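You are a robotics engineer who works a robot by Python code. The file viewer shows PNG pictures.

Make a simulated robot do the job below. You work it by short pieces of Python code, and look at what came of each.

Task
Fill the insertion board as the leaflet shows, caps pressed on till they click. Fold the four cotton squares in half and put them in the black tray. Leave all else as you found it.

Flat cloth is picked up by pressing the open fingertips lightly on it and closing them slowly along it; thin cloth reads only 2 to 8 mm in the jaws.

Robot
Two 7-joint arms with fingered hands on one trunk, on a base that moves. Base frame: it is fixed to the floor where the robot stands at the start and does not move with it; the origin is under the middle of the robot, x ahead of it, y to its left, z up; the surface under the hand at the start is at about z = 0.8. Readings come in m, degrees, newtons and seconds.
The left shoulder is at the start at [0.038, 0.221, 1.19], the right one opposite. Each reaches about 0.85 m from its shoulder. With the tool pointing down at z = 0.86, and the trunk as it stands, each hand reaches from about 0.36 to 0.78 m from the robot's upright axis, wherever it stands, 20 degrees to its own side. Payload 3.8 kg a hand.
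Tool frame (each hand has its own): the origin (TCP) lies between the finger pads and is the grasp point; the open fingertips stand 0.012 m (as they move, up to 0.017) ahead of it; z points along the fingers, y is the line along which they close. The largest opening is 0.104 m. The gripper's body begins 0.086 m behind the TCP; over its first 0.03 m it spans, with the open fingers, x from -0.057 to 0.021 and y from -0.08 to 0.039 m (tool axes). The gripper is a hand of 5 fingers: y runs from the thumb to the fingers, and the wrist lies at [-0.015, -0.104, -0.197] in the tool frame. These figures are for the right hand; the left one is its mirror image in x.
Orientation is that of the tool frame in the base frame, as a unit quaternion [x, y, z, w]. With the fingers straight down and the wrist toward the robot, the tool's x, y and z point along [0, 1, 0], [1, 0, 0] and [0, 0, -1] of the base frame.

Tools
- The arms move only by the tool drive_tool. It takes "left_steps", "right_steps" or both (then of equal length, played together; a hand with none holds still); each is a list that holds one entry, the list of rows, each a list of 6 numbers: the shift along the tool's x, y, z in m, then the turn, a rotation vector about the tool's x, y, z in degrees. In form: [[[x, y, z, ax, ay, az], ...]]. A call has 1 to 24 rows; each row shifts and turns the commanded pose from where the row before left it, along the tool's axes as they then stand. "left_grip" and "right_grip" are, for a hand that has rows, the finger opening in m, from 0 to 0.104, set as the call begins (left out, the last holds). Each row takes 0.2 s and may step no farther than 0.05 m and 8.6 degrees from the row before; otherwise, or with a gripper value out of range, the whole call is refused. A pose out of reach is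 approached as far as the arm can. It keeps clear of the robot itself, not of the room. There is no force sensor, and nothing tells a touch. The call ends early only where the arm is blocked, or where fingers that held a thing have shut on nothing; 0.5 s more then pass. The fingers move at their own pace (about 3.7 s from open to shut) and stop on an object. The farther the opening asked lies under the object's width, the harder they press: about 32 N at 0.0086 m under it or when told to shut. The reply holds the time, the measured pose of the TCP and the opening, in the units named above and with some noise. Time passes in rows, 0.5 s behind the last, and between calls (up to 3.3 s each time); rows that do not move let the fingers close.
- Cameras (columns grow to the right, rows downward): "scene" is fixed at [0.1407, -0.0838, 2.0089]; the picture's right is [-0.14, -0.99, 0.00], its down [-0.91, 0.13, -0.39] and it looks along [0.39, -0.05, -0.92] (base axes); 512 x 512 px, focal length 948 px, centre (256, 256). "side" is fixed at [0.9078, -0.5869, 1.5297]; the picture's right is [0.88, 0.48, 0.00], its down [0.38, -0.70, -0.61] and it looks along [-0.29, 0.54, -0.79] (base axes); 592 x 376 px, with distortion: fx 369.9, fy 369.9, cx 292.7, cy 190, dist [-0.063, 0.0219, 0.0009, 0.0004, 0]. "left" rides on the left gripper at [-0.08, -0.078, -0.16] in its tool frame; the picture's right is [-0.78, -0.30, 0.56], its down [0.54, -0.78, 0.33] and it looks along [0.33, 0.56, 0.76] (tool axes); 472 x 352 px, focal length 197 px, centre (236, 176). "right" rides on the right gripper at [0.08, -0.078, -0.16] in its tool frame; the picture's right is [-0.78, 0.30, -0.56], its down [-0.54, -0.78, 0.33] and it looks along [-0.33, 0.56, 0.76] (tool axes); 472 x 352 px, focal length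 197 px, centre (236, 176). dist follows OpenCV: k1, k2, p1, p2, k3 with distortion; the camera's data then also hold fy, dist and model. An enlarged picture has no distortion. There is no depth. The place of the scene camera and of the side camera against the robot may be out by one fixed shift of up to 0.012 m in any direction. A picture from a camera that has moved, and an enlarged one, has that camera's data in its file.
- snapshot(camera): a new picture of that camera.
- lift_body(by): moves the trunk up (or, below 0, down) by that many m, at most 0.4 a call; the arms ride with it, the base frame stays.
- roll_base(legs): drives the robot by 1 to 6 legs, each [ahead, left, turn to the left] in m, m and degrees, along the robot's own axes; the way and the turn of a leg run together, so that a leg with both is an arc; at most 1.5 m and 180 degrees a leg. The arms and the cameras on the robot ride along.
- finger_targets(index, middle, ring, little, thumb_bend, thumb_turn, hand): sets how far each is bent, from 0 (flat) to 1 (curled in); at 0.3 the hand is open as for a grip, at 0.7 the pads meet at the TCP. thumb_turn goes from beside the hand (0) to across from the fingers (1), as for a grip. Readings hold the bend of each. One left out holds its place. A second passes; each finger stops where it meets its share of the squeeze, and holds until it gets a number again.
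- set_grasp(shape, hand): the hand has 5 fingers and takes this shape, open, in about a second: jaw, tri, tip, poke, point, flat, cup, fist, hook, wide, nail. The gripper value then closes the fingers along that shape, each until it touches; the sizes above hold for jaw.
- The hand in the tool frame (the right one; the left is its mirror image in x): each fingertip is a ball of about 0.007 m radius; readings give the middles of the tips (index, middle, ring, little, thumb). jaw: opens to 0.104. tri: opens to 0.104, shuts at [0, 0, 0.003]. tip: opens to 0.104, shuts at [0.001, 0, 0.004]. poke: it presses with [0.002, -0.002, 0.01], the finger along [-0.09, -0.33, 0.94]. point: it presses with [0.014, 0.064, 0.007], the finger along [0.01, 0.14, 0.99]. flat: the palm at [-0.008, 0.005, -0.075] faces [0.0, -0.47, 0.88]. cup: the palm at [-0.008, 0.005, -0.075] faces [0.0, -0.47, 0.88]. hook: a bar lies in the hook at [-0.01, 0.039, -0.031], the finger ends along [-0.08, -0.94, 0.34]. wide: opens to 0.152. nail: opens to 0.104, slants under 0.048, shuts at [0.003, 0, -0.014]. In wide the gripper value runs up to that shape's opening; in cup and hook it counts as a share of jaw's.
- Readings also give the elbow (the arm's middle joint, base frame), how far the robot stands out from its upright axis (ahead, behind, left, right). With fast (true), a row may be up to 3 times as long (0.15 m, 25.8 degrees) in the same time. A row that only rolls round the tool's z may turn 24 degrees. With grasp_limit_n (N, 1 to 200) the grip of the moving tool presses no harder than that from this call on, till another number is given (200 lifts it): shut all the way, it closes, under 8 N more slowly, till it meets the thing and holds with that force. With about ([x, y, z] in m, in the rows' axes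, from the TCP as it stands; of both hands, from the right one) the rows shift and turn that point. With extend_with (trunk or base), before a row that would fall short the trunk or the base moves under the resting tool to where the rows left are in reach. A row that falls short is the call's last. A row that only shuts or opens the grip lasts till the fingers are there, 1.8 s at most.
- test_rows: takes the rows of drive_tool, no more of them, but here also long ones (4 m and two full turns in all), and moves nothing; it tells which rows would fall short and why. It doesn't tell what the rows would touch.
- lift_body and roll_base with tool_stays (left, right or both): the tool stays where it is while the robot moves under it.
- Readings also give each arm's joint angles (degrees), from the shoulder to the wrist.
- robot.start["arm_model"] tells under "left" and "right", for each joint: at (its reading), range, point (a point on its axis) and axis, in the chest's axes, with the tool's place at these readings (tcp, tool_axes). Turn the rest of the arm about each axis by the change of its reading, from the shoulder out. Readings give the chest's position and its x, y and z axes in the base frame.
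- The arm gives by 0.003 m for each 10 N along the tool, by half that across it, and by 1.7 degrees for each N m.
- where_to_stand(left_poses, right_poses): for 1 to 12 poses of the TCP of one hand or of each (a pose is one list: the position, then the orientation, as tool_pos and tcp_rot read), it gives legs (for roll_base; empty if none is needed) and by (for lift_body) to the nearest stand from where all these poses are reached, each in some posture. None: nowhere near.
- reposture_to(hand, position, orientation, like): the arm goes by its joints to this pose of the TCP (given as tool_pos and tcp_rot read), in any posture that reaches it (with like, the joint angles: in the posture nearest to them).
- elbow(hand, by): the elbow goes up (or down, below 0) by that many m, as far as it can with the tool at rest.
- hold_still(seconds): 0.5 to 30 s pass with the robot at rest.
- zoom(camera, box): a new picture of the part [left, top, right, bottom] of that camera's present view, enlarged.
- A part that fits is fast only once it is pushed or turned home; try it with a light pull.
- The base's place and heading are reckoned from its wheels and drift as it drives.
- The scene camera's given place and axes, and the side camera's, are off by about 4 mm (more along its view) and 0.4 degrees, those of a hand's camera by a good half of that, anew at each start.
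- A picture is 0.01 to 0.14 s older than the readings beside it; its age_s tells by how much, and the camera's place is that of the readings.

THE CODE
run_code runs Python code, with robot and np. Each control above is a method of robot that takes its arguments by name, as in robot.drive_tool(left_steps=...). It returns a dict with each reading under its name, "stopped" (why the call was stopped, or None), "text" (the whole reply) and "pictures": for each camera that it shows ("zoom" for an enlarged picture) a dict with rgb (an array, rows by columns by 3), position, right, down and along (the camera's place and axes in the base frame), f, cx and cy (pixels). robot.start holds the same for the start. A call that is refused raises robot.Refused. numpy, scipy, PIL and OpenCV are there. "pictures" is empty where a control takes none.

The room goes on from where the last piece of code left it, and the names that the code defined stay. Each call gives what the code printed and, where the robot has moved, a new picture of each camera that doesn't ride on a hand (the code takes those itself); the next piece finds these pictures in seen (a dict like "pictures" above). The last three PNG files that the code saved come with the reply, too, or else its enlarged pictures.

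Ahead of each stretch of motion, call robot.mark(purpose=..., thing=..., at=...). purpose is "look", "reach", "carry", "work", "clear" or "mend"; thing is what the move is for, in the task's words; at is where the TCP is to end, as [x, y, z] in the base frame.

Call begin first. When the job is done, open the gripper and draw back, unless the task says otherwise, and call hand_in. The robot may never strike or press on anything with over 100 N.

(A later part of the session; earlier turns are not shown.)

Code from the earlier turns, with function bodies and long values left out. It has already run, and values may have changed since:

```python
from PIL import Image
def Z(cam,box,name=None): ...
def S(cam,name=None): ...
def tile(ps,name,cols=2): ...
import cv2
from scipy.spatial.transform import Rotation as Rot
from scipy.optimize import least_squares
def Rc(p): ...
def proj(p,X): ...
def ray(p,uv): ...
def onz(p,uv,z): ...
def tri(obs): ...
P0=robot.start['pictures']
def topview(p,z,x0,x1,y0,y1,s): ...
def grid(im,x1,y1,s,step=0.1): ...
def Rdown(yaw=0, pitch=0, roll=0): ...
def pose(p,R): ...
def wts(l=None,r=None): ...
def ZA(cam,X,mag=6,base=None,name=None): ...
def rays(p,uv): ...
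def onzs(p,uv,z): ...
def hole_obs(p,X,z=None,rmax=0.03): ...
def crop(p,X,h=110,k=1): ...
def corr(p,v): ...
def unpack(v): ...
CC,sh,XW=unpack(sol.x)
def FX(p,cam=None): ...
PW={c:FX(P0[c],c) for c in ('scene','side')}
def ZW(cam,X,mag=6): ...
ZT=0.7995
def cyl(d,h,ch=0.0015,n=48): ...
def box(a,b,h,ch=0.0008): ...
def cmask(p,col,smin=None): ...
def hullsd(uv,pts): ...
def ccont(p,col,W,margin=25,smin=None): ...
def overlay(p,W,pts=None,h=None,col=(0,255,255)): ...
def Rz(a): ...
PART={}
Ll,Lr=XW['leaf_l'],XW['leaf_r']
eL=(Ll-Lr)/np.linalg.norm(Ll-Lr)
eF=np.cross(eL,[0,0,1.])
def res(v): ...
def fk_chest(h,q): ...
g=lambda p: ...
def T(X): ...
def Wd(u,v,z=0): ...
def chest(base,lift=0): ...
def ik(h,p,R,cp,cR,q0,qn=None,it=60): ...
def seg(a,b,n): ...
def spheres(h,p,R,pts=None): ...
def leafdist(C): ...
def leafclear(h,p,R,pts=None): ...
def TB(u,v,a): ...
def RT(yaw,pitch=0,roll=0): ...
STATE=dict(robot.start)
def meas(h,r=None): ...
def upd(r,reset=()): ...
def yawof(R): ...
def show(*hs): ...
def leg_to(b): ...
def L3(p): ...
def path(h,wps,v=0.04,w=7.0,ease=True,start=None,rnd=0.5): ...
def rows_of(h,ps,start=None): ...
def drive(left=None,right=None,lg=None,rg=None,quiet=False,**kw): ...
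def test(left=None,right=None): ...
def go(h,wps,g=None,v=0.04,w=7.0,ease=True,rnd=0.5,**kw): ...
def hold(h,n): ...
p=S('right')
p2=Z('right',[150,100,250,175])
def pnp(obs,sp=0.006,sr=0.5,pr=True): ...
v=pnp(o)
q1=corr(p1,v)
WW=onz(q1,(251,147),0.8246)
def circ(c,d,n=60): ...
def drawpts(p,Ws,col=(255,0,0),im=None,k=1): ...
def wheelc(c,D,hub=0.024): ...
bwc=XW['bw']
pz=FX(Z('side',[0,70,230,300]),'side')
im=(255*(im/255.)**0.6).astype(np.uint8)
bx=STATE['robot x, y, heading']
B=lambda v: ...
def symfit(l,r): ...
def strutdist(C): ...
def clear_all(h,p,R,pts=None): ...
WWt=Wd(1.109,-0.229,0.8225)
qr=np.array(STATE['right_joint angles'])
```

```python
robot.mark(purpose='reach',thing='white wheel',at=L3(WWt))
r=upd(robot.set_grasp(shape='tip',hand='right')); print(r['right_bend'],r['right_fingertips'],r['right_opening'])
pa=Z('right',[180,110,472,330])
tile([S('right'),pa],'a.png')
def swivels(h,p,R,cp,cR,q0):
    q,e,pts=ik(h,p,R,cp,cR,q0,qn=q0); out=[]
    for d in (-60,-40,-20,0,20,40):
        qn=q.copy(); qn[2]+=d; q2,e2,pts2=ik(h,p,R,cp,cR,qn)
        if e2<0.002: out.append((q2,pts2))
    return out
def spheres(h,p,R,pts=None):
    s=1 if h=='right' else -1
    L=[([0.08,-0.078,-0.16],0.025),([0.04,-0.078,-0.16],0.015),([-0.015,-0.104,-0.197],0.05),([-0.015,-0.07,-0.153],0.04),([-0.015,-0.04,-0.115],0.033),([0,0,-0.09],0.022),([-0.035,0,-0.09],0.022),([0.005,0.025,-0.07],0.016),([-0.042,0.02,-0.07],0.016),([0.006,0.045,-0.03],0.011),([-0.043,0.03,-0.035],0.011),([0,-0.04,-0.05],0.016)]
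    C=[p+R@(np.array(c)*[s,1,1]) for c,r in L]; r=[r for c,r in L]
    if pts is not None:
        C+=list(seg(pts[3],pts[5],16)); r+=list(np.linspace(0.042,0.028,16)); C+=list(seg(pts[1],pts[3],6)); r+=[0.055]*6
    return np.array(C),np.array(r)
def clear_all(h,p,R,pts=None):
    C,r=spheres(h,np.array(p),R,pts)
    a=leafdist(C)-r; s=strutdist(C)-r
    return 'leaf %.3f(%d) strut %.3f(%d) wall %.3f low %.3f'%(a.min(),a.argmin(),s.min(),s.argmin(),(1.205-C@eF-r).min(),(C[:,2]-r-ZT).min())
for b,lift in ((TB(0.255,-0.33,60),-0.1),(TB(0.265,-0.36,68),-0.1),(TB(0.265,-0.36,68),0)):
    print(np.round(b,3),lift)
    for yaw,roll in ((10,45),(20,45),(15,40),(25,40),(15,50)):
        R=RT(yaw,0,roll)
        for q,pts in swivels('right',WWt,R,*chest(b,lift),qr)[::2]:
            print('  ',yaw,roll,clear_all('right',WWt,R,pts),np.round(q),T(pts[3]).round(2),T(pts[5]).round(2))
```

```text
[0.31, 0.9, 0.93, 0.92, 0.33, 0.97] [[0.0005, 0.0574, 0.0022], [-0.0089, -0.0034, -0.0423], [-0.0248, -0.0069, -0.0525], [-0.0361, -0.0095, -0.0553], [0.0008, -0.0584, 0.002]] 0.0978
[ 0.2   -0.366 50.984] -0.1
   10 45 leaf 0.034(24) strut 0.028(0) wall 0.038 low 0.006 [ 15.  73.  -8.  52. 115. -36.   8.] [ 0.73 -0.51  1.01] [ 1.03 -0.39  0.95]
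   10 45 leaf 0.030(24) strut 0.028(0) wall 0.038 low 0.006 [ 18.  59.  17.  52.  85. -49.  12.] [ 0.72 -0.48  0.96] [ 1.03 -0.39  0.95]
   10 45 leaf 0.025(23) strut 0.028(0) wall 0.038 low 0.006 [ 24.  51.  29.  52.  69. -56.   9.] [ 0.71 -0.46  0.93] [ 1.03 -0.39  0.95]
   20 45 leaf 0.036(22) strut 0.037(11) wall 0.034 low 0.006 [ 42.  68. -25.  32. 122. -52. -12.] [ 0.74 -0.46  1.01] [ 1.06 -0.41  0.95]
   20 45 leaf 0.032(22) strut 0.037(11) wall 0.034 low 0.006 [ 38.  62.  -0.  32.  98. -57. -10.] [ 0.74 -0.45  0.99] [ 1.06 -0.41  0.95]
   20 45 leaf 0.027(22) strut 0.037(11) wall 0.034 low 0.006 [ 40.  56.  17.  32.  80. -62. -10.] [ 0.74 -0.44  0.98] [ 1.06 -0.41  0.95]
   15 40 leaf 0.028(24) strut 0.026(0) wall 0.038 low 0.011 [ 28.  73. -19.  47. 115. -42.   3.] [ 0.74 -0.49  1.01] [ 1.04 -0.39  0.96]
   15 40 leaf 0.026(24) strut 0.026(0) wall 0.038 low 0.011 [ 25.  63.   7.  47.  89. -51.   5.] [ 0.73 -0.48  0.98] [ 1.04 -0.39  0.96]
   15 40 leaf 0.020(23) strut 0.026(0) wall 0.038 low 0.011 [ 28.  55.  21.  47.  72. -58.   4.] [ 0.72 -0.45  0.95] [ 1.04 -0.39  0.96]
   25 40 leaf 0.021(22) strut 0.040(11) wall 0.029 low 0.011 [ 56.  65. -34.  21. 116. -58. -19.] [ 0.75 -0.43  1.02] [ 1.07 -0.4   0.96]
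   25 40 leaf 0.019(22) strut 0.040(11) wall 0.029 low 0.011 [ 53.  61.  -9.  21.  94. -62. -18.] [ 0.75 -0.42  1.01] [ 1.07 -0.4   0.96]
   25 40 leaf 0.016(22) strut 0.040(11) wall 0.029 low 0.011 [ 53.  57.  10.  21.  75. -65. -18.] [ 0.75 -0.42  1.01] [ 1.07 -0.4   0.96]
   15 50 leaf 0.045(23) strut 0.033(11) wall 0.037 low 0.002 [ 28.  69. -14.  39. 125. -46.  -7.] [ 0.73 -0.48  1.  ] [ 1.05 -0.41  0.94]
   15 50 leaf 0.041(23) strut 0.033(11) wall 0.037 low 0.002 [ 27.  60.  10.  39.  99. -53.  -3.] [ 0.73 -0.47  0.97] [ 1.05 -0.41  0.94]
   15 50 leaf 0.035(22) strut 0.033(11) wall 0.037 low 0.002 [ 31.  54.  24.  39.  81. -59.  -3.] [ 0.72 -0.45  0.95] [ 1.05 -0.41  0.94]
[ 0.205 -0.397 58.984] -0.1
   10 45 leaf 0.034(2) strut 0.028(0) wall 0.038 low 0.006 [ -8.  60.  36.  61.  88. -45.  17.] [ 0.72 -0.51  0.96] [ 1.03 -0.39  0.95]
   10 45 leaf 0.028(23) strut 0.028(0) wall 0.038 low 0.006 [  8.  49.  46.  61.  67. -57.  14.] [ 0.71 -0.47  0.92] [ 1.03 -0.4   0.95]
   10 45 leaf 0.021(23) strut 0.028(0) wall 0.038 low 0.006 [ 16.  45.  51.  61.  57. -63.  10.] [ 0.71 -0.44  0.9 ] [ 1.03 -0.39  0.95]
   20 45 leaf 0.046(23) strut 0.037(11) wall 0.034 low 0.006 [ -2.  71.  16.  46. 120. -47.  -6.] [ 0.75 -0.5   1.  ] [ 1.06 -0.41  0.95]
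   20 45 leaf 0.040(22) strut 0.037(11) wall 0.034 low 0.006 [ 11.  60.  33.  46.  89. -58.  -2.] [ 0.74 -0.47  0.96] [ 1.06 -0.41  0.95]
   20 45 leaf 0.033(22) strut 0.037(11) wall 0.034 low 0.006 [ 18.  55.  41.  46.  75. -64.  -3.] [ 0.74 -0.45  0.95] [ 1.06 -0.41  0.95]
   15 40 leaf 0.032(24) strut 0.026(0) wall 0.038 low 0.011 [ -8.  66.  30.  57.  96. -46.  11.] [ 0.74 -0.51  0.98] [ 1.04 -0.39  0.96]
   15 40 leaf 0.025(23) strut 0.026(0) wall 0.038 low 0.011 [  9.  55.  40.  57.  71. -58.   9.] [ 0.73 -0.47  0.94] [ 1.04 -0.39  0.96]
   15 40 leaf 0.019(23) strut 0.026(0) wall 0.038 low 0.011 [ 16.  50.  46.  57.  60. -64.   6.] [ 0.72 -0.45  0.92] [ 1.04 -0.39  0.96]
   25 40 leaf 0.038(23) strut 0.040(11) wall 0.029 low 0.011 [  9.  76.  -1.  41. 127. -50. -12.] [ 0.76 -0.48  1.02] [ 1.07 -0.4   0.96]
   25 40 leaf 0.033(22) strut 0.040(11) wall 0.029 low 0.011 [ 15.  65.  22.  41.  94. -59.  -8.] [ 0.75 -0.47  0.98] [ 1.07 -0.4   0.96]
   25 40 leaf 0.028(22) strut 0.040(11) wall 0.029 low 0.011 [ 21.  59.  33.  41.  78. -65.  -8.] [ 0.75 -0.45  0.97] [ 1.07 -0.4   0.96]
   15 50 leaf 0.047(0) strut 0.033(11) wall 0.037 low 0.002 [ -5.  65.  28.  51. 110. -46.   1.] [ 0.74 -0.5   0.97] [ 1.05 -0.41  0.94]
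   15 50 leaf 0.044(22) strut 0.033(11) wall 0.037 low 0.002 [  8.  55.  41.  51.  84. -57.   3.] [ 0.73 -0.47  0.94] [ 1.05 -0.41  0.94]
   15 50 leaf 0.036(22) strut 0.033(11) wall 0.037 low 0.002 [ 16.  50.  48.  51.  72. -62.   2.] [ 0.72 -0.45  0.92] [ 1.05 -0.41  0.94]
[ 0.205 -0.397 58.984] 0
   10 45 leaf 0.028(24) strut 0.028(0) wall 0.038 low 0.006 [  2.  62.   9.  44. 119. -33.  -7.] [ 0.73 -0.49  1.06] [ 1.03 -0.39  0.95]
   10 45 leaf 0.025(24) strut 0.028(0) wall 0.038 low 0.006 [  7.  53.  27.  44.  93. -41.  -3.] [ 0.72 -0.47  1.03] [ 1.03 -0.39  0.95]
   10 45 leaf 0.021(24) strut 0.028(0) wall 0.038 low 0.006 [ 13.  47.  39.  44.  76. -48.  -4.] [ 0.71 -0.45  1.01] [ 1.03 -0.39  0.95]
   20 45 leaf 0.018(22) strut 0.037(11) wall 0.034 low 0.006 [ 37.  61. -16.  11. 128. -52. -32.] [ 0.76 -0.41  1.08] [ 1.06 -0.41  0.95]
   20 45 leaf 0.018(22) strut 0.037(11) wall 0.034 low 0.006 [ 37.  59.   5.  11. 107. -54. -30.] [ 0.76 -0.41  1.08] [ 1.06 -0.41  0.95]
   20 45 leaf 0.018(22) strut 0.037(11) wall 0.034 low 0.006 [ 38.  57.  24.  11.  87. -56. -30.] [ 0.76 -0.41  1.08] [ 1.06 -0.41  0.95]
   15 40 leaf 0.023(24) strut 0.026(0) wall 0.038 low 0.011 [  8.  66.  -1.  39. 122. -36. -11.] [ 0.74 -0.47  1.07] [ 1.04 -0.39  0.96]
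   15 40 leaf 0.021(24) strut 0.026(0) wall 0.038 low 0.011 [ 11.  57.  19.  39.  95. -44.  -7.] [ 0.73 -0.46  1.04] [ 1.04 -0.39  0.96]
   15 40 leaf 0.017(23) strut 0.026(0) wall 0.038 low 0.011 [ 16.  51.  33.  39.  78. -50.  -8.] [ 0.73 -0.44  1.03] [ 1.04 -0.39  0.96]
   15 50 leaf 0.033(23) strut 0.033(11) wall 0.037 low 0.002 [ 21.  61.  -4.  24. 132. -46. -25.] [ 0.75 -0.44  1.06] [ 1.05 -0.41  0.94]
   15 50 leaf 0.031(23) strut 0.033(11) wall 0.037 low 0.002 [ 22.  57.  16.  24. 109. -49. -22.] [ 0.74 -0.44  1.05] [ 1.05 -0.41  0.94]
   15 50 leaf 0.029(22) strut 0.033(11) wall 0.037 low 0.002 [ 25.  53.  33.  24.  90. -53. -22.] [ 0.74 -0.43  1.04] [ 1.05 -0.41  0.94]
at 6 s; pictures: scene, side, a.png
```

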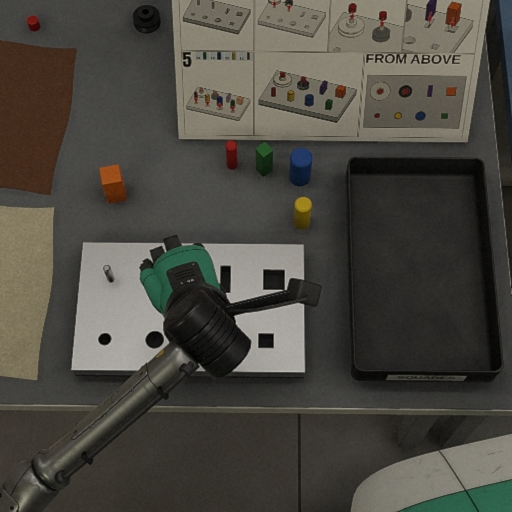

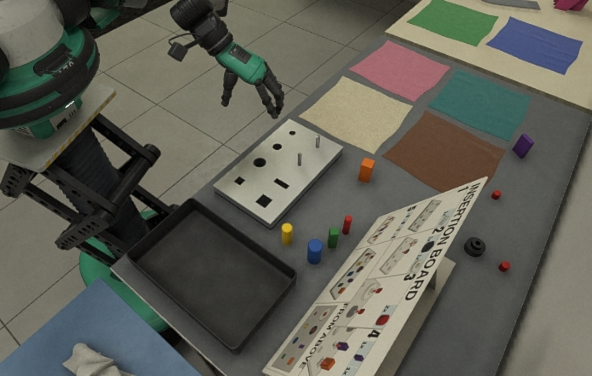

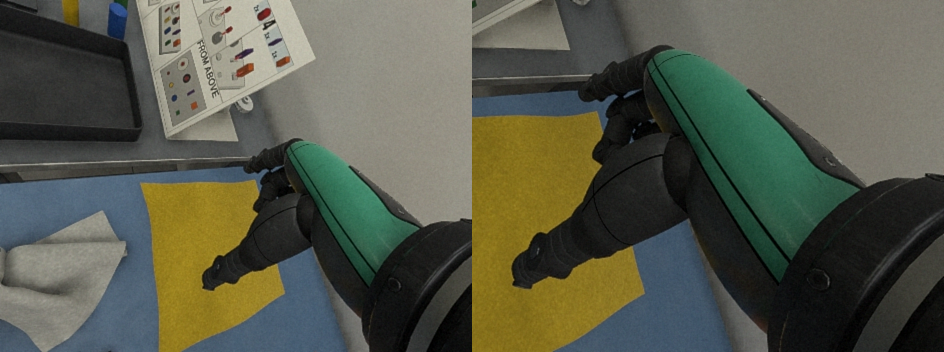

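```python
PL,PR=FX(P0['left'],'left'),FX(P0['right'],'right')
for l,r_ in (((371.5,320.1),(66.8,312.3)),((355,344.8),(84.5,338.2))):
    f=lambda v:np.r_[proj(PL,[v[0],v[1],v[2]])[0]-l,proj(PR,[v[0],-v[1],v[2]])[0]-r_]
    s=least_squares(f,[0.2,0.2,0.15]); print(s.x,s.fun.round(1))
for uv in ((425,303),(465,292),(364,345)):
    print([onz(PL,uv,z).round(3) for z in (0.15,0.22,0.28)])
print(wts(r=[pose(Wd(1.2,-0.45,0.82),RT(20,0,0))]))
print(wts(r=[pose(Wd(1.17,-0.35,0.82),RT(20,0,0))]))
for b,lift in ((TB(0.25,-0.35,65),-0.1),(TB(0.25,-0.35,65),-0.14),(TB(0.255,-0.34,72),-0.12),(TB(0.245,-0.35,75),-0.12)):
    print(np.round(b,3),lift)
    for yaw,roll in ((18,43),):
        R=RT(yaw,0,roll)
        for dz in (0,0.04):
          for q,pts in swivels('right',WWt+[0,0,dz],R,*chest(b,lift),qr)[::2]:
            print('  ',yaw,roll,dz,clear_all('right',WWt+[0,0,dz],R,pts),np.round(q),T(pts[3]).round(2),T(pts[5]).round(2))
```

```text
[0.2193 0.1757 0.1839] [ 0.  0.  0. -0.]
[0.1615 0.2757 0.1575] [ 0.   0.2  0.  -0.2]
[array([ 0.218, -0.003,  0.15 ]), array([0.229, 0.   , 0.22 ]), array([0.238, 0.003, 0.28 ])]
[array([ 0.217, -0.118,  0.15 ]), array([ 0.228, -0.107,  0.22 ]), array([ 0.237, -0.098,  0.28 ])]
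[array([0.154, 0.248, 0.15 ]), array([0.169, 0.234, 0.22 ]), array([0.182, 0.221, 0.28 ])]
legs: None
by: None
legs: [[0.15, 0.0, 0.0], [0.0, 0.0, 30.0]]
by: -0.1
[ 0.192 -0.385 55.984] -0.1
   18 43 0 leaf 0.035(23) strut 0.035(11) wall 0.037 low 0.008 [ 21.  74. -11.  40. 124. -46.  -7.] [ 0.74 -0.48  1.01] [ 1.05 -0.4   0.96]
   18 43 0 leaf 0.032(23) strut 0.035(11) wall 0.037 low 0.008 [ 22.  64.  14.  40.  96. -54.  -3.] [ 0.73 -0.47  0.98] [ 1.05 -0.4   0.96]
   18 43 0 leaf 0.028(23) strut 0.035(11) wall 0.037 low 0.008 [ 26.  58.  27.  40.  78. -60.  -3.] [ 0.73 -0.45  0.96] [ 1.05 -0.4   0.96]
   18 43 0.04 leaf 0.021(0) strut 0.042(0) wall 0.037 low 0.048 [ 15.  78.  -5.  45. 123. -46.  -1.] [ 0.74 -0.49  1.03] [ 1.05 -0.4   1.  ]
   18 43 0.04 leaf 0.021(0) strut 0.042(0) wall 0.037 low 0.048 [ 20.  65.  20.  45.  90. -57.   3.] [ 0.73 -0.47  0.99] [ 1.05 -0.4   1.  ]
   18 43 0.04 leaf 0.021(0) strut 0.042(0) wall 0.037 low 0.048 [ 26.  59.  30.  45.  74. -64.   2.] [ 0.73 -0.45  0.97] [ 1.05 -0.4   1.  ]
[ 0.192 -0.385 55.984] -0.14
   18 43 0 leaf 0.039(23) strut 0.035(11) wall 0.037 low 0.008 [ 15.  78.  -5.  45. 123. -46.  -1.] [ 0.74 -0.49  0.99] [ 1.05 -0.4   0.96]
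   18 43 0 leaf 0.035(23) strut 0.035(11) wall 0.037 low 0.008 [ 20.  65.  20.  45.  90. -57.   3.] [ 0.73 -0.47  0.95] [ 1.05 -0.4   0.96]
   18 43 0 leaf 0.029(22) strut 0.035(11) wall 0.037 low 0.008 [ 26.  59.  30.  45.  74. -64.   2.] [ 0.73 -0.45  0.93] [ 1.05 -0.4   0.96]
   18 43 0.04 leaf 0.021(0) strut 0.042(0) wall 0.037 low 0.048 [  9.  83.  -2.  48. 125. -47.   3.] [ 0.74 -0.5   1.02] [ 1.05 -0.4   1.  ]
   18 43 0.04 leaf 0.021(0) strut 0.042(0) wall 0.037 low 0.048 [ 21.  67.  23.  48.  86. -61.   8.] [ 0.74 -0.48  0.96] [ 1.05 -0.4   1.  ]
   18 43 0.04 leaf 0.021(0) strut 0.042(0) wall 0.037 low 0.048 [ 28.  61.  31.  48.  72. -67.   6.] [ 0.73 -0.45  0.94] [ 1.05 -0.4   1.  ]
[ 0.199 -0.376 62.984] -0.12
   18 43 0 leaf 0.032(23) strut 0.035(11) wall 0.037 low 0.008 [-10.  64.  46.  49.  95. -57.   0.] [ 0.73 -0.47  0.96] [ 1.05 -0.4   0.96]
   18 43 0 leaf 0.023(22) strut 0.035(11) wall 0.037 low 0.008 [  6.  57.  54.  49.  74. -66.  -1.] [ 0.73 -0.44  0.93] [ 1.05 -0.4   0.96]
   18 43 0 leaf 0.017(22) strut 0.035(11) wall 0.037 low 0.008 [ 13.  54.  58.  49.  64. -70.  -2.] [ 0.73 -0.42  0.92] [ 1.05 -0.4   0.96]
   18 43 0.04 leaf 0.021(0) strut 0.042(0) wall 0.037 low 0.048 [ -6.  63.  53.  52.  86. -63.   5.] [ 0.73 -0.46  0.96] [ 1.05 -0.4   1.  ]
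   18 43 0.04 leaf 0.020(23) strut 0.042(0) wall 0.037 low 0.048 [ 10.  58.  57.  52.  67. -72.   3.] [ 0.73 -0.43  0.94] [ 1.05 -0.4   1.  ]
   18 43 0.04 leaf 0.016(23) strut 0.042(0) wall 0.037 low 0.048 [ 16.  55.  60.  52.  59. -75.   1.] [ 0.73 -0.41  0.93] [ 1.05 -0.4   1.  ]
[ 0.187 -0.384 65.984] -0.12
   18 43 0 leaf 0.029(23) strut 0.035(11) wall 0.037 low 0.008 [-12.  65.  50.  44.  96. -57.  -3.] [ 0.73 -0.45  0.97] [ 1.05 -0.4   0.96]
   18 43 0 leaf 0.021(22) strut 0.035(11) wall 0.037 low 0.008 [  4.  60.  57.  44.  75. -65.  -3.] [ 0.73 -0.43  0.94] [ 1.05 -0.4   0.96]
   18 43 0 leaf 0.016(22) strut 0.035(11) wall 0.037 low 0.008 [ 11.  57.  61.  44.  65. -69.  -5.] [ 0.73 -0.41  0.94] [ 1.05 -0.4   0.96]
   18 43 0.04 leaf 0.021(0) strut 0.042(0) wall 0.037 low 0.048 [ -7.  64.  57.  48.  85. -64.   3.] [ 0.73 -0.45  0.96] [ 1.05 -0.4   1.  ]
   18 43 0.04 leaf 0.018(23) strut 0.042(0) wall 0.037 low 0.048 [  8.  60.  62.  48.  67. -71.   0.] [ 0.73 -0.42  0.95] [ 1.05 -0.4   1.  ]
   18 43 0.04 leaf 0.014(23) strut 0.042(0) wall 0.037 low 0.048 [ 15.  58.  64.  48.  59. -74.  -1.] [ 0.73 -0.41  0.94] [ 1.05 -0.4   1.  ]
at 8 s; pictures: scene, side
```

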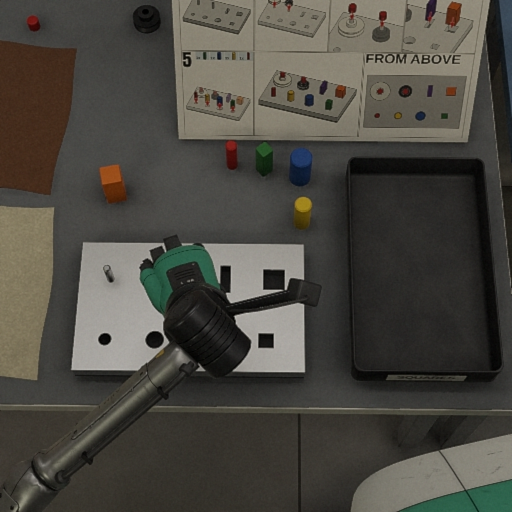

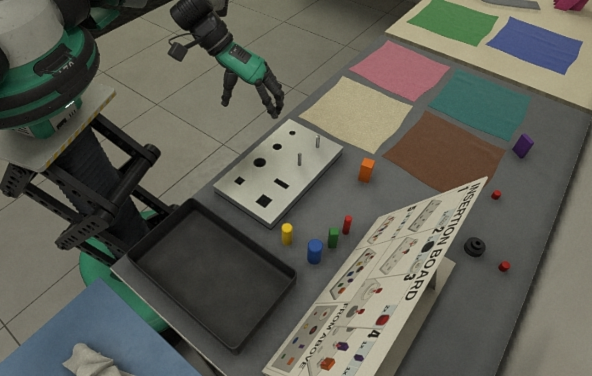

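```python
b=TB(0.245,-0.33,66); print(b,leg_to(b))
robot.mark(purpose='reach',thing='white wheel',at=L3(WWt))
r=upd(robot.roll_base(legs=[leg_to(b)],tool_stays='right'),('left','right')); show()
if not r['stopped']:
    r=upd(robot.lift_body(by=-0.12),('left','right')); show(); print(r['right_elbow'],T(r['right_elbow']),r['stands out'])
tile([S('left'),S('right')],'a.png')
```

```text
[np.float64(0.19025834012704182), np.float64(-0.36431684509658546), np.float64(56.98396844730556)] [0.021551070470958368, -0.12187312734845625, 46.283968447305554]
left pos [0.3267 0.0857 0.9993] T [0.3092 0.1358 0.9993] yaw 57.8 z [-0.005  0.004 -1.   ] cmd-meas mm [0. 0. 0.] deg [0. 0. 0.] open 0.1038 q [61.3, 48.2, -53.7, 130.0, 42.8, -97.0, 63.6]
right pos [ 0.7357 -0.6628  1.0009] T [ 0.8305 -0.5393  1.0009] yaw 41.6 z [ 0.    -0.004 -1.   ] cmd-meas mm [0. 0. 0.] deg [0. 0. 0.] open 0.0978 q [-27.7, 23.5, 105.8, 111.3, 72.6, -111.2, -40.7]
t 15.3 base [0.1894, -0.3597, 57.7] chest [0.1909, -0.3615, 1.1939] [0.0523, 0.0816, 0.9953] [-0.266, 0.191]
left pos [0.3263 0.0848 0.8807] T [0.309  0.1349 0.8807] yaw 57.7 z [-0.004  0.009 -1.   ] cmd-meas mm [0. 0. 0.] deg [0. 0. 0.] open 0.1038 q [53.3, 38.1, -35.9, 138.8, 33.5, -111.9, 55.4]
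right pos [ 0.7348 -0.6634  0.8823] T [ 0.8297 -0.5401  0.8823] yaw 41.5 z [ 0.003 -0.003 -1.   ] cmd-meas mm [0. 0. 0.] deg [0. 0. 0.] open 0.0978 q [-32.4, 20.0, 110.0, 107.8, 84.1, -105.5, -42.6]
t 17.4 base [0.1893, -0.3596, 57.6] chest [0.2138, -0.3245, 1.0666] [0.1335, 0.2106, 0.9684] [-0.146, 0.311]
[0.421, -0.6459, 0.8829] [ 0.517  -0.5719  0.8829] [0.52, 0.37, 0.45, 0.69]
at 18 s; pictures: scene, side, a.png
```

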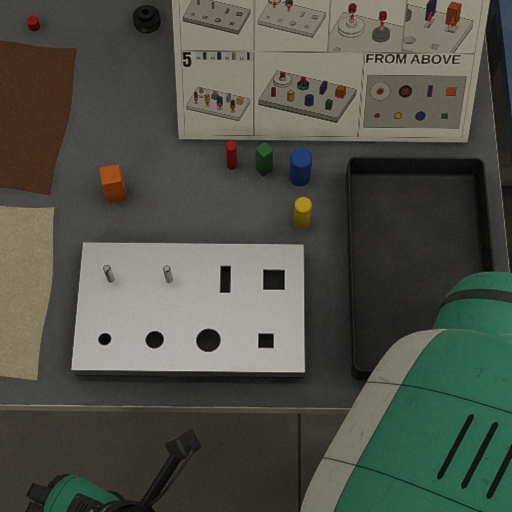

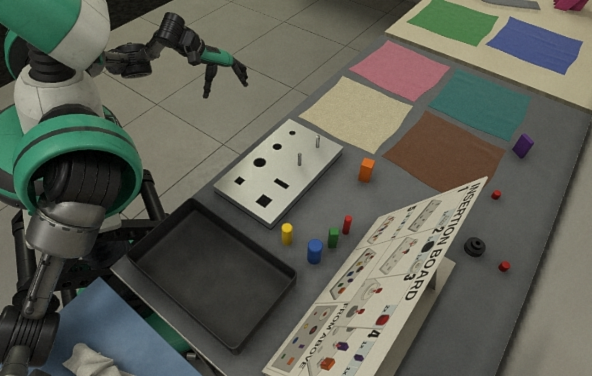

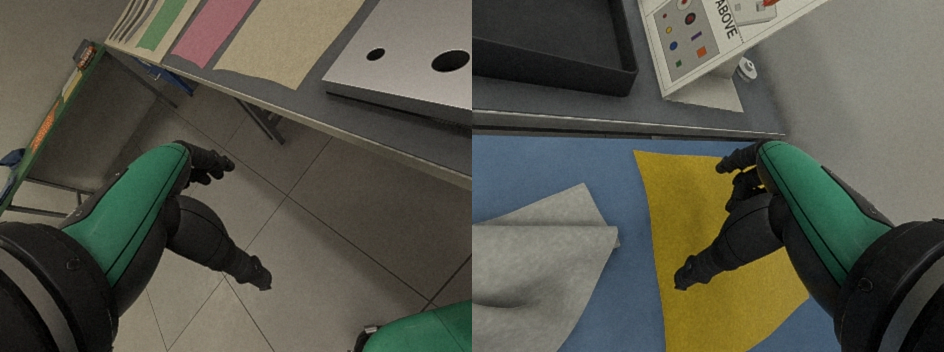

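```python
def chest_now(): return np.array(STATE['chest position']),np.array(STATE['chest axes']).T
def sim(h,ps,q=None,ch=None,every=1,pr=True):
    q=np.array(STATE[h+'_joint angles']) if q is None else q; ch=ch or chest_now()
    for i,(p,R) in enumerate(ps):
        q,e,pts=ik(h,p,R,*ch,q)
        if pr and (i%every==0 or i==len(ps)-1): print(i,T(p).round(3),'e %.3f'%e,clear_all(h,p,R,pts),np.round(q),'elb',T(pts[3]).round(2))
    return q
pr_=S('right'); sdn=FX(S('side'),'side')
print('rag tip',T(tri([(pr_,(583-472,183)),(corr(p,np.zeros(6)),(207/2,422/2))])[0]), 'yellow corner',T(tri([(pr_,(634-472,150)),(corr(p,np.zeros(6)),(283/2,366/2))])[0]))
RW=RT(18,0,43)
ps=path('right',[(Wd(1.06,-0.45,0.88),RT(25,0,40)),(Wd(1.105,-0.30,0.855),RW)],v=0.035)
sim('right',ps); test(right=ps)
tile([Z('side',[0,200,200,376]),Z('side',[0,80,220,260])],'a.png')
```

```text
rag tip [ 0.7338 -0.4971  0.8792] yellow corner [ 0.7864 -0.4579  0.8506]
0 [ 0.848 -0.533  0.882] e 0.000 leaf 0.136(9) strut 0.223(9) wall 0.293 low 0.032 [ -32.   23.  108.  104.   84. -105.  -39.] elb [ 0.53 -0.57  0.89]
1 [ 0.879 -0.521  0.882] e 0.000 leaf 0.122(9) strut 0.211(9) wall 0.261 low 0.040 [ -32.   29.  106.   97.   84. -103.  -35.] elb [ 0.56 -0.57  0.89]
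2 [ 0.909 -0.509  0.881] e 0.000 leaf 0.115(9) strut 0.203(9) wall 0.228 low 0.049 [ -31.   34.  104.   89.   83. -101.  -31.] elb [ 0.59 -0.57  0.9 ]
3 [ 0.94  -0.497  0.881] e 0.000 leaf 0.115(9) strut 0.195(9) wall 0.196 low 0.059 [ -30.   40.  102.   81.   84. -100.  -27.] elb [ 0.61 -0.56  0.91]
4 [ 0.971 -0.485  0.881] e 0.000 leaf 0.122(9) strut 0.188(9) wall 0.165 low 0.071 [-28.  46. 100.  72.  84. -98. -25.] elb [ 0.64 -0.55  0.93]
5 [ 1.001 -0.473  0.881] e 0.000 leaf 0.135(9) strut 0.182(9) wall 0.135 low 0.080 [-27.  52.  98.  62.  84. -96. -23.] elb [ 0.66 -0.54  0.94]
6 [ 1.03  -0.457  0.879] e 0.000 leaf 0.139(0) strut 0.176(9) wall 0.107 low 0.074 [-25.  58.  95.  52.  85. -93. -22.] elb [ 0.69 -0.52  0.96]
7 [ 1.053 -0.434  0.877] e 0.000 leaf 0.120(0) strut 0.168(9) wall 0.085 low 0.067 [-21.  62.  91.  45.  86. -90. -20.] elb [ 0.7  -0.51  0.97]
8 [ 1.071 -0.407  0.873] e 0.000 leaf 0.097(0) strut 0.155(9) wall 0.069 low 0.061 [-17.  64.  84.  42.  88. -86. -17.] elb [ 0.71 -0.49  0.97]
9 [ 1.082 -0.376  0.868] e 0.000 leaf 0.071(0) strut 0.139(9) wall 0.060 low 0.055 [-13.  64.  78.  45.  89. -82. -13.] elb [ 0.72 -0.49  0.96]
10 [ 1.091 -0.345  0.863] e 0.000 leaf 0.046(0) strut 0.115(11) wall 0.052 low 0.049 [ -9.  63.  72.  47.  89. -77.  -9.] elb [ 0.72 -0.48  0.96]
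11 [ 1.101 -0.314  0.857] e 0.000 leaf 0.029(0) strut 0.089(11) wall 0.044 low 0.043 [ -6.  64.  65.  49.  90. -73.  -6.] elb [ 0.72 -0.47  0.95]
12 [ 1.105 -0.3    0.855] e 0.000 leaf 0.026(0) strut 0.079(11) wall 0.041 low 0.041 [ -4.  64.  62.  49.  90. -71.  -4.] elb [ 0.72 -0.47  0.95]
every row is in reach
right fingertips at the last pose, as now bent (base frame): [[1.101, -0.458, 0.853], [1.046, -0.507, 0.882], [1.046, -0.524, 0.877], [1.046, -0.537, 0.874], [0.985, -0.476, 0.853]]
at 21 s; pictures: scene, side, a.png
```

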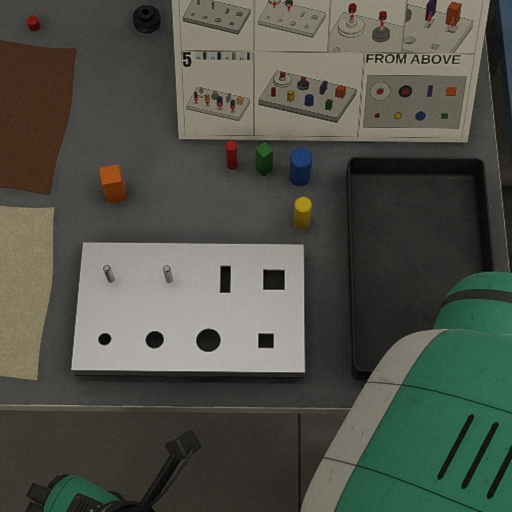

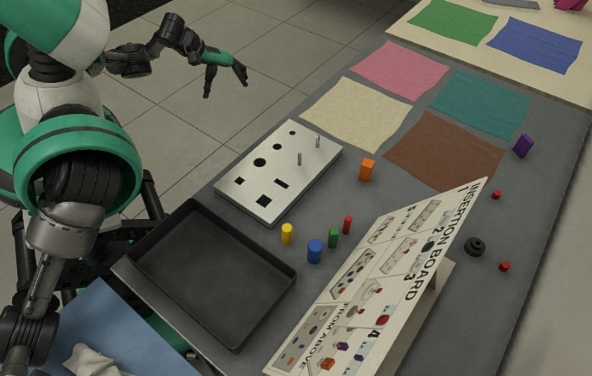

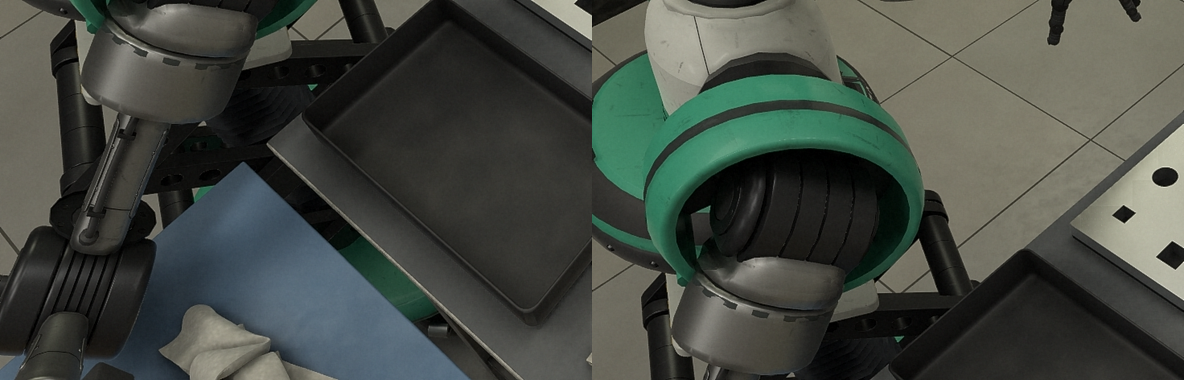

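```python
za=FX(Z('scene',[440,0,512,200]),'scene'); zb_=FX(Z('side',[0,240,220,376]),'side'); zc=Z('right',[0,100,236,276])
tile([za,zb_,zc],'a.png',3)
print(p['position'],pr_['position'])
for z in (0.7,0.75,0.8,0.85):
    print(z,'side corner',T(onz(PW['side'],(104,277),z)),T(onz(PW['side'],(198,375),z)),'right cam edge',T(onz(pr_,(20,135),z)),T(onz(pr_,(200,139),z)), T(onz(p,(50,182),z)))
```

```text
[ 0.6219 -0.6559  1.1615] [ 0.623  -0.6525  1.0414]
0.7 side corner [ 0.4019 -0.4157  0.7   ] [ 0.7413 -0.426   0.7   ] right cam edge [ 0.657  -0.3649  0.7   ] [ 0.9243 -0.36    0.7   ] [ 0.6716 -0.395   0.7   ]
0.75 side corner [ 0.4377 -0.4166  0.75  ] [ 0.7565 -0.4263  0.75  ] right cam edge [ 0.6659 -0.3916  0.75  ] [ 0.894  -0.3874  0.75  ] [ 0.6765 -0.4118  0.75  ]
0.8 side corner [ 0.4734 -0.4175  0.8   ] [ 0.7717 -0.4266  0.8   ] right cam edge [ 0.6747 -0.4182  0.8   ] [ 0.8638 -0.4147  0.8   ] [ 0.6814 -0.4286  0.8   ]
0.85 side corner [ 0.5092 -0.4184  0.85  ] [ 0.7869 -0.4269  0.85  ] right cam edge [ 0.6836 -0.4448  0.85  ] [ 0.8335 -0.4421  0.85  ] [ 0.6864 -0.4455  0.85  ]
at 23 s; pictures: a.png
```

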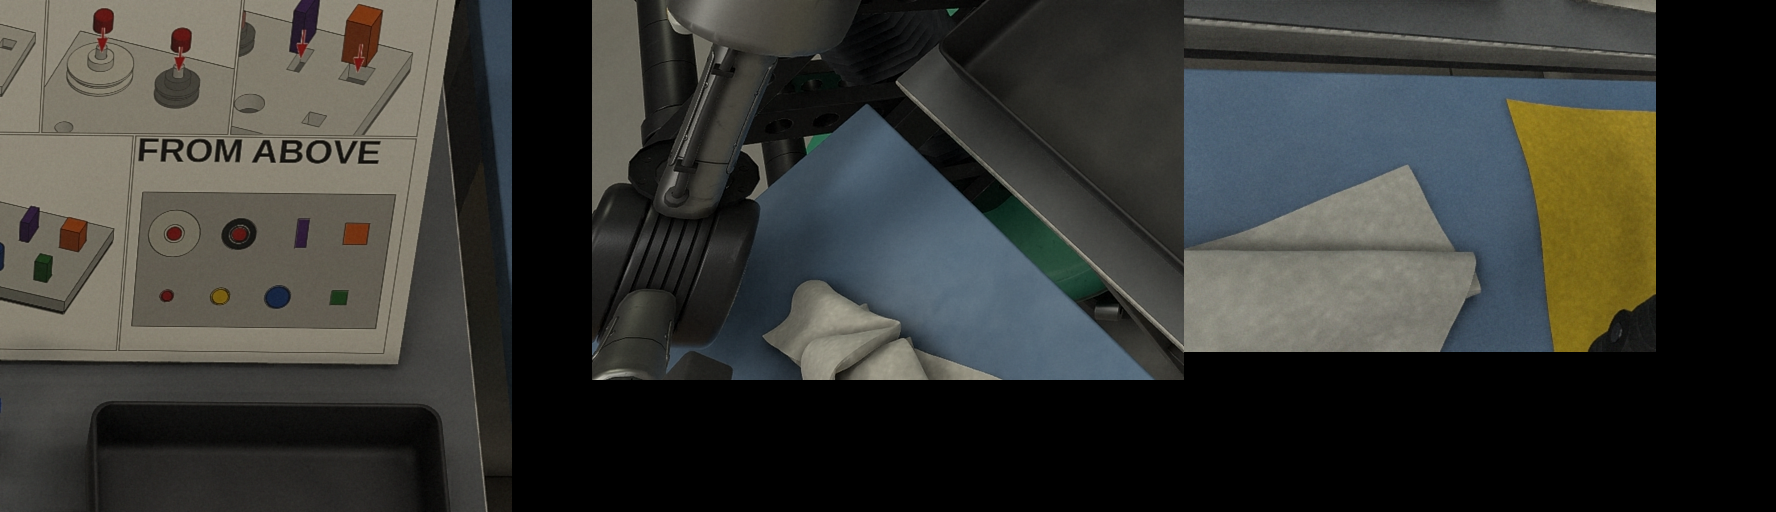

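```python
def onv(p,uv,v):
    d=ray(p,uv); return T(p['position']+d*(v-p['position']@eL)/(d@eL))
for uv in((465,5),(510,235),(455,5),(510,385)): print('scene',uv,onv(za,uv,-0.428),onv(za,uv,-0.44))
print([T(onz(zb_,uv,0.8)).round(3) for uv in((275,104),(560,378),(305,82),(590,345))])
pq=corr(p,v)
print('look: gray edge',T(onz(pq,(50,163),ZT)),T(onz(pq,(200,158),ZT)),'blue',[onv(pq,(50,182),vv) for vv in(-0.424,-0.43)])
z2=Z('right',[170,30,310,135]); Image.fromarray(z2['rgb']).save('a.png')
print('now: gray edge',T(onz(zc,(10,25),ZT)),T(onz(zc,(460,47),ZT)),'blue',onv(zc,(10,70),-0.424),onv(zc,(460,82),-0.43))
```

```text
scene (465, 5) [ 1.1573 -0.428   0.7471] [ 1.1896 -0.44    0.7064]
scene (510, 235) [ 0.9568 -0.428   0.7886] [ 0.9827 -0.44    0.7493]
scene (455, 5) [ 1.1747 -0.428   0.7251] [ 1.2077 -0.44    0.6837]
scene (510, 385) [ 0.8734 -0.428   0.7569] [ 0.8966 -0.44    0.7166]
[array([ 0.465, -0.423,  0.8  ]), array([ 0.796, -0.423,  0.8  ]), array([ 0.468, -0.396,  0.8  ]), array([ 0.797, -0.395,  0.8  ])]
look: gray edge [ 0.6835 -0.3952  0.7995] [ 0.9274 -0.3939  0.7995] blue [array([ 0.6821, -0.424 ,  0.7983]), array([ 0.6838, -0.43  ,  0.8155])]
now: gray edge [ 0.6655 -0.395   0.7995] [ 0.9318 -0.3812  0.7995] blue [ 0.6675 -0.424   0.8099] [ 0.899  -0.43    0.8253]
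at 25 s; pictures: a.png
```

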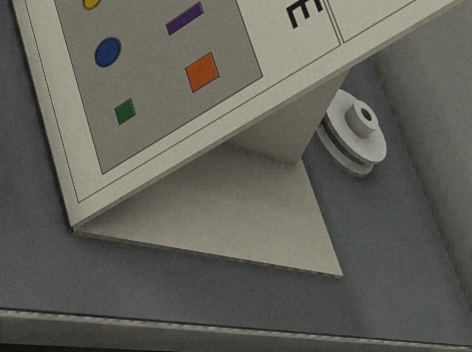

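```python
PLC=onz(corr(p2,v),(889-472,195),ZT+0.002); STR=onz(q1,(137,232),ZT+0.002); print(T(PLC))
o=[(z2,Lr,np.array([72,228]),1),(z2,PLC,np.array([343,275]),2),(z2,WW,np.array([367,116]),2)]
v2=pnp(o,0.01,1.0)
pl=S('left')
za=ZA('left',XW['yellow'],3,pl); ho=[]
for k in('red','yellow'):
    pp=ZA('left',XW[k],5,pl); oo=hole_obs(pp,XW[k],rmax=0.04); print(k,(oo['c']-XW[k])*1000,oo['rect'])
```

```text
[ 1.0515 -0.3506  0.8015]
pnp [-3.7 -4.9 -0.8] [ 0.11  0.26 -0.26] res [ 0.  -0.  -0.2  0.2  0.1 -0.1]
red [-7.0898  3.5039  0.    ] ((-7.116447448730469, 3.521042823791504), (17.34746742248535, 16.91240882873535), 86.40801239013672)
yellow [-6.591   3.4951  0.    ] ((-6.594648361206055, 3.5734710693359375), (24.068378448486328, 24.065893173217773), 18.490354537963867)
at 27 s; pictures: 232_zoom.png, 233_zoom.png, 234_zoom.png
```

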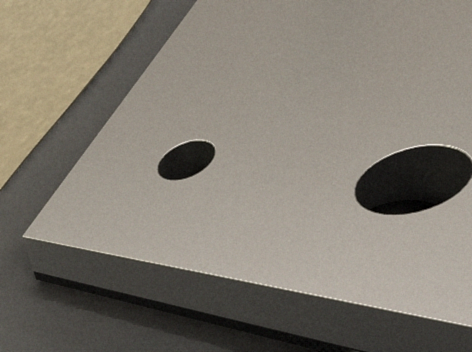

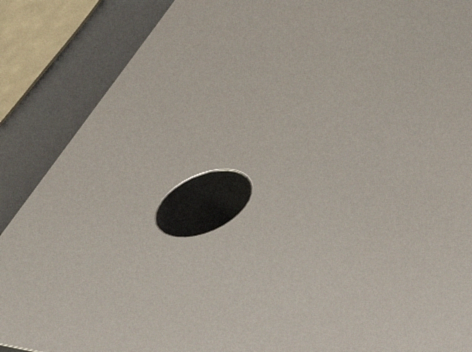

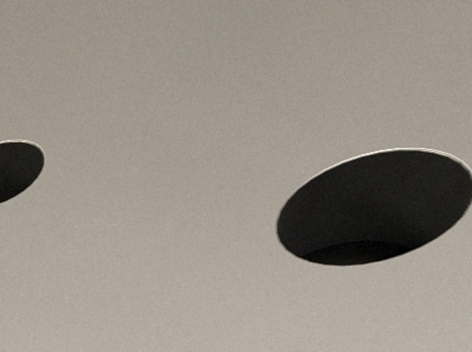

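```python
robot.mark(purpose='reach',thing='white wheel',at=L3(WWt))
r=upd(robot.elbow(hand='right',by=0.07),('right',)); print(T(r['right_elbow']),r['right_joint angles'])
ps=path('right',[(Wd(1.065,-0.46,0.885),RT(24,0,40)),(Wd(1.108,-0.325,0.858),RW)],v=0.035)
sim('right',ps,every=3)
drive(right=ps,rg=0.046); print(T(STATE['right_elbow']),STATE['right_fingertips'])
pr_=S('right')
tile([pr_,ZA('right',WW,2.2,pr_)],'a.png')
```

```text
[ 0.4707 -0.6128  0.9529] [-51.7, 14.3, 103.2, 107.9, 98.5, -87.9, -43.0]
0 [ 0.849 -0.533  0.882] e 0.000 leaf 0.136(9) strut 0.223(9) wall 0.292 low 0.101 [-52.  18. 102. 104.  99. -87. -40.] elb [ 0.49 -0.61  0.96]
3 [ 0.948 -0.5    0.883] e 0.000 leaf 0.121(9) strut 0.199(9) wall 0.189 low 0.092 [-50.  38.  97.  78. 102. -85. -28.] elb [ 0.59 -0.6   0.97]
6 [ 1.042 -0.459  0.883] e 0.000 leaf 0.142(0) strut 0.185(9) wall 0.096 low 0.076 [-45.  60.  91.  46. 107. -83. -23.] elb [ 0.69 -0.54  1.  ]
9 [ 1.093 -0.372  0.867] e 0.000 leaf 0.069(0) strut 0.141(11) wall 0.050 low 0.054 [-33.  68.  73.  41. 112. -72. -15.] elb [ 0.72 -0.5   1.  ]
11 [ 1.108 -0.325  0.858] e 0.000 leaf 0.040(0) strut 0.102(11) wall 0.038 low 0.044 [-28.  70.  63.  44. 115. -65. -10.] elb [ 0.72 -0.49  0.99]
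right pos [ 1.0424 -0.4927  0.8585] T [ 1.1067 -0.3233  0.8585] yaw 9.4 z [-0.109  0.671 -0.733] cmd-meas mm [ 1.  -1.9 -0.5] deg [ 0.1  0.1 -0.4] open 0.0456 q [-23.9, 69.0, 63.7, 44.3, 110.1, -66.3, -9.3]
t 31.7 base [0.1894, -0.3596, 57.6] chest [0.2142, -0.3237, 1.0662] [0.1339, 0.2112, 0.9682] [-0.146, 0.311]
[ 0.7242 -0.4865  0.9861] [[-0.0009, 0.0304, 0.0044], [-0.0088, -0.0043, -0.0472], [-0.025, -0.0068, -0.0547], [-0.0364, -0.0076, -0.0618], [-0.0001, -0.0307, 0.0019]]
at 32 s; pictures: scene, side, a.png
```

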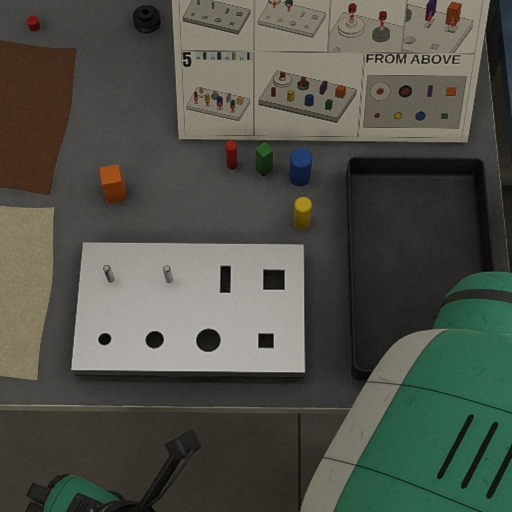

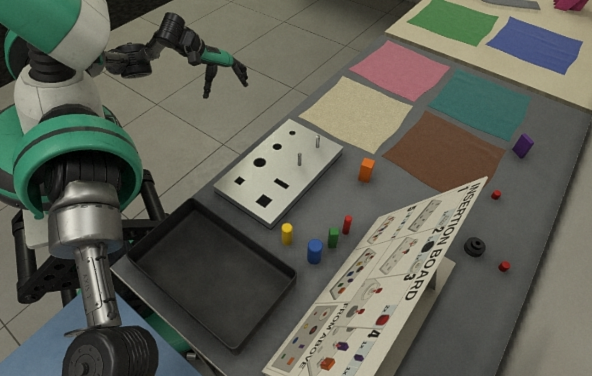

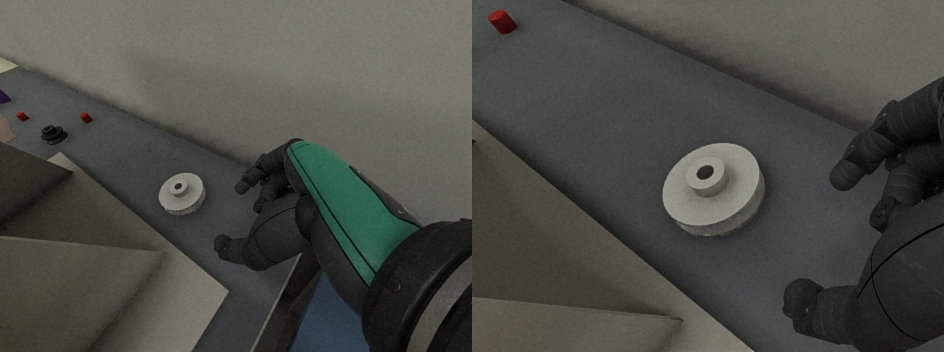

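```python
from scipy.ndimage import map_coordinates
def edge_pts(p,W,rng=8,minr=1.0,pol=0):
    g=cv2.GaussianBlur(p['rgb'].astype(np.float32),(0,0),1.0)
    uv=proj(p,W); t=np.gradient(uv,axis=0); t/=np.linalg.norm(t,axis=1)[:,None]+1e-9; n=np.c_[t[:,1],-t[:,0]]
    s=np.arange(-rng,rng+0.01,0.25); Q=uv[:,None,:]+n[:,None,:]*s[None,:,None]-0.5
    prof=sum(np.stack([map_coordinates(g[...,c],[(Q+k*t[:,None,:])[...,1],(Q+k*t[:,None,:])[...,0]],order=1,mode='nearest') for c in range(3)],-1) for k in(-2,0,2))/3
    d=np.linalg.norm(np.gradient(prof,axis=1),axis=2)*4/np.sqrt(3)
    j=d.argmax(1); mx=d.max(1); H,Wd_=g.shape[:2]
    ok=(mx>minr)&(j>0)&(j<len(s)-1)&(uv[:,0]>3)&(uv[:,1]>3)&(uv[:,0]<Wd_-3)&(uv[:,1]<H-3)
    return uv+n*s[j][:,None],n,ok
def edgefit(pics,curves,v,rngs=(14,6,3),prior=None,minr=1.0,pr=True):
    v=np.array(v,float)
    for rng in rngs:
        E=[[edge_pts(p,W,rng,minr) for W in curves(v,i)] for i,p in enumerate(pics)]
        def f(x):
            r=[np.sum((proj(p,W)-e)*n,1)[ok] for i,(p,Ei) in enumerate(zip(pics,E)) for W,(e,n,ok) in zip(curves(x,i),Ei)]
            if prior: r.append(prior(x))
            return np.concatenate(r)
        s=least_squares(f,v,x_scale=0.001,loss='cauchy',f_scale=max(0.7,rng/6)); v=s.x
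    if pr: print('edgefit n',len(s.fun),'med',np.median(np.abs(s.fun)).round(2))
    return v
def ball(p,c,r=0.007):
    d=c-p['position']; d/=np.linalg.norm(d); a=np.cross(d,[0,0,1.]); a/=np.linalg.norm(a); b=np.cross(d,a); t=np.linspace(0,2*np.pi,40)[:,None]
    return c+r*(a*np.cos(t)+b*np.sin(t))
def camtool(h,p):
    "tool pose implied by a hand picture's told camera pose"
    s=1 if h=='right' else -1
    return TC[h][0],TC[h][1]
# fixed camera-in-tool transform, averaged from readings
def cam_in_tool(h,n=12):
    Ps=[];Rs=[]
    for i in range(n):
        r=robot.snapshot(camera=h); p=r['pictures'][h]
        tp,tR=meas(h,r if h+'_tool_pos' in r else None); Ps.append(tR.T@(p['position']-tp)); Rs.append(tR.T@Rc(p).T)
    return np.array(Ps),Rot.from_matrix(np.array(Rs))
Ps,Rs=cam_in_tool('right',4); print(Ps, Rs.as_rotvec(degrees=True)); print(robot.snapshot(camera='right').keys())
zw=ZA('right',WW,5,pr_)
c0=onz(pr_,(178,186),0.8246)
cur=lambda v,i:[circ(v[:3],0.0105),circ(v[:3],v[3]),circ(v[:3]-[0,0,v[5]],v[4])]
vw=edgefit([zw],cur,np.r_[c0,0.024,0.06,0.010],prior=lambda x:np.array([(x[2]-0.8246)*1e5]))
print(vw,T(vw[:3]))
zf=ZA('right',meas('right')[0],3.5,pr_); tp,tR=meas('right'); ft=np.array(STATE['right_fingertips'])
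tile([drawpts(zw,cur(vw,0),k=1),drawpts(zf,[ball(zf,tp+tR@ft[i]) for i in(0,4)])],'a.png')
```

```text
[[ 0.0817 -0.0776 -0.1593]
 [ 0.0817 -0.0776 -0.1593]
 [ 0.0817 -0.0776 -0.1593]
 [ 0.0817 -0.0776 -0.1593]] [[-38.737   38.5236 143.5286]
 [-38.737   38.5236 143.5286]
 [-38.737   38.5236 143.5286]
 [-38.737   38.5236 143.5286]]
dict_keys(['stopped', 'text', 'taken', 'pictures'])
edgefit n 179 med 0.26
[ 1.0623 -0.3941  0.8246  0.0238  0.0615  0.0101] [ 1.111  -0.2228  0.8246]
at 32 s; pictures: a.png
```

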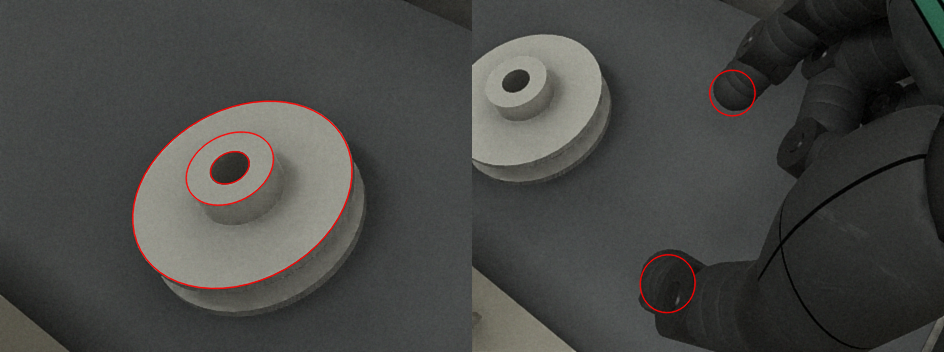

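```python
pb_=[ZW('scene',bwc),ZW('side',bwc)]
for q in pb_: q['rgb']=(255*(q['rgb']/255.)**0.5).astype(np.uint8)
curb=lambda v,i:[circ(v[:3],v[6]),circ(v[:3],v[3]),circ(v[:3]-[0,0,v[5]],v[4])]
vb=edgefit(pb_,curb,np.r_[bwc,0.024,0.042,0.010,0.0105],rngs=(5,3,2),minr=0.7); print(vb*1000)
cur=lambda v,i:[circ(v[:3],v[6]),circ(v[:3],v[3]),circ(v[:3]-[0,0,v[5]],v[4])]
vw=edgefit([zw],cur,np.r_[vw,0.0105],rngs=(4,2),prior=lambda x:np.array([(x[2]-0.8246)*1e5])); print(vw*1000)
zl=ZA('right',XW['bw']+[0.02,0.02,0],4.5,pr_); zp=ZA('right',PLC,4,pr_)
tile([drawpts(q,curb(vb,0))[max(0,int(proj(q,bwc)[0,1])-100):,int(proj(q,bwc)[0,0])-150:][:300,:300] for q in pb_]+[drawpts(zl,[circ(XW['bw'],0.0105),circ(np.r_[PART['capB'][:2],0.8172],0.016),circ(np.r_[PART['capA'][:2],0.8172],0.016)]),drawpts(zp,[circ(PLC,0.002)])],'a.png')
```

```text
edgefit n 338 med 0.19
[1077.7303  -40.3453  824.4367   24.0982   42.0388   10.0951   10.8359]
edgefit n 179 med 0.24
[1062.3288 -394.1074  824.6      23.7716   61.5021   10.1157   10.7784]
at 32 s; pictures: a.png
```

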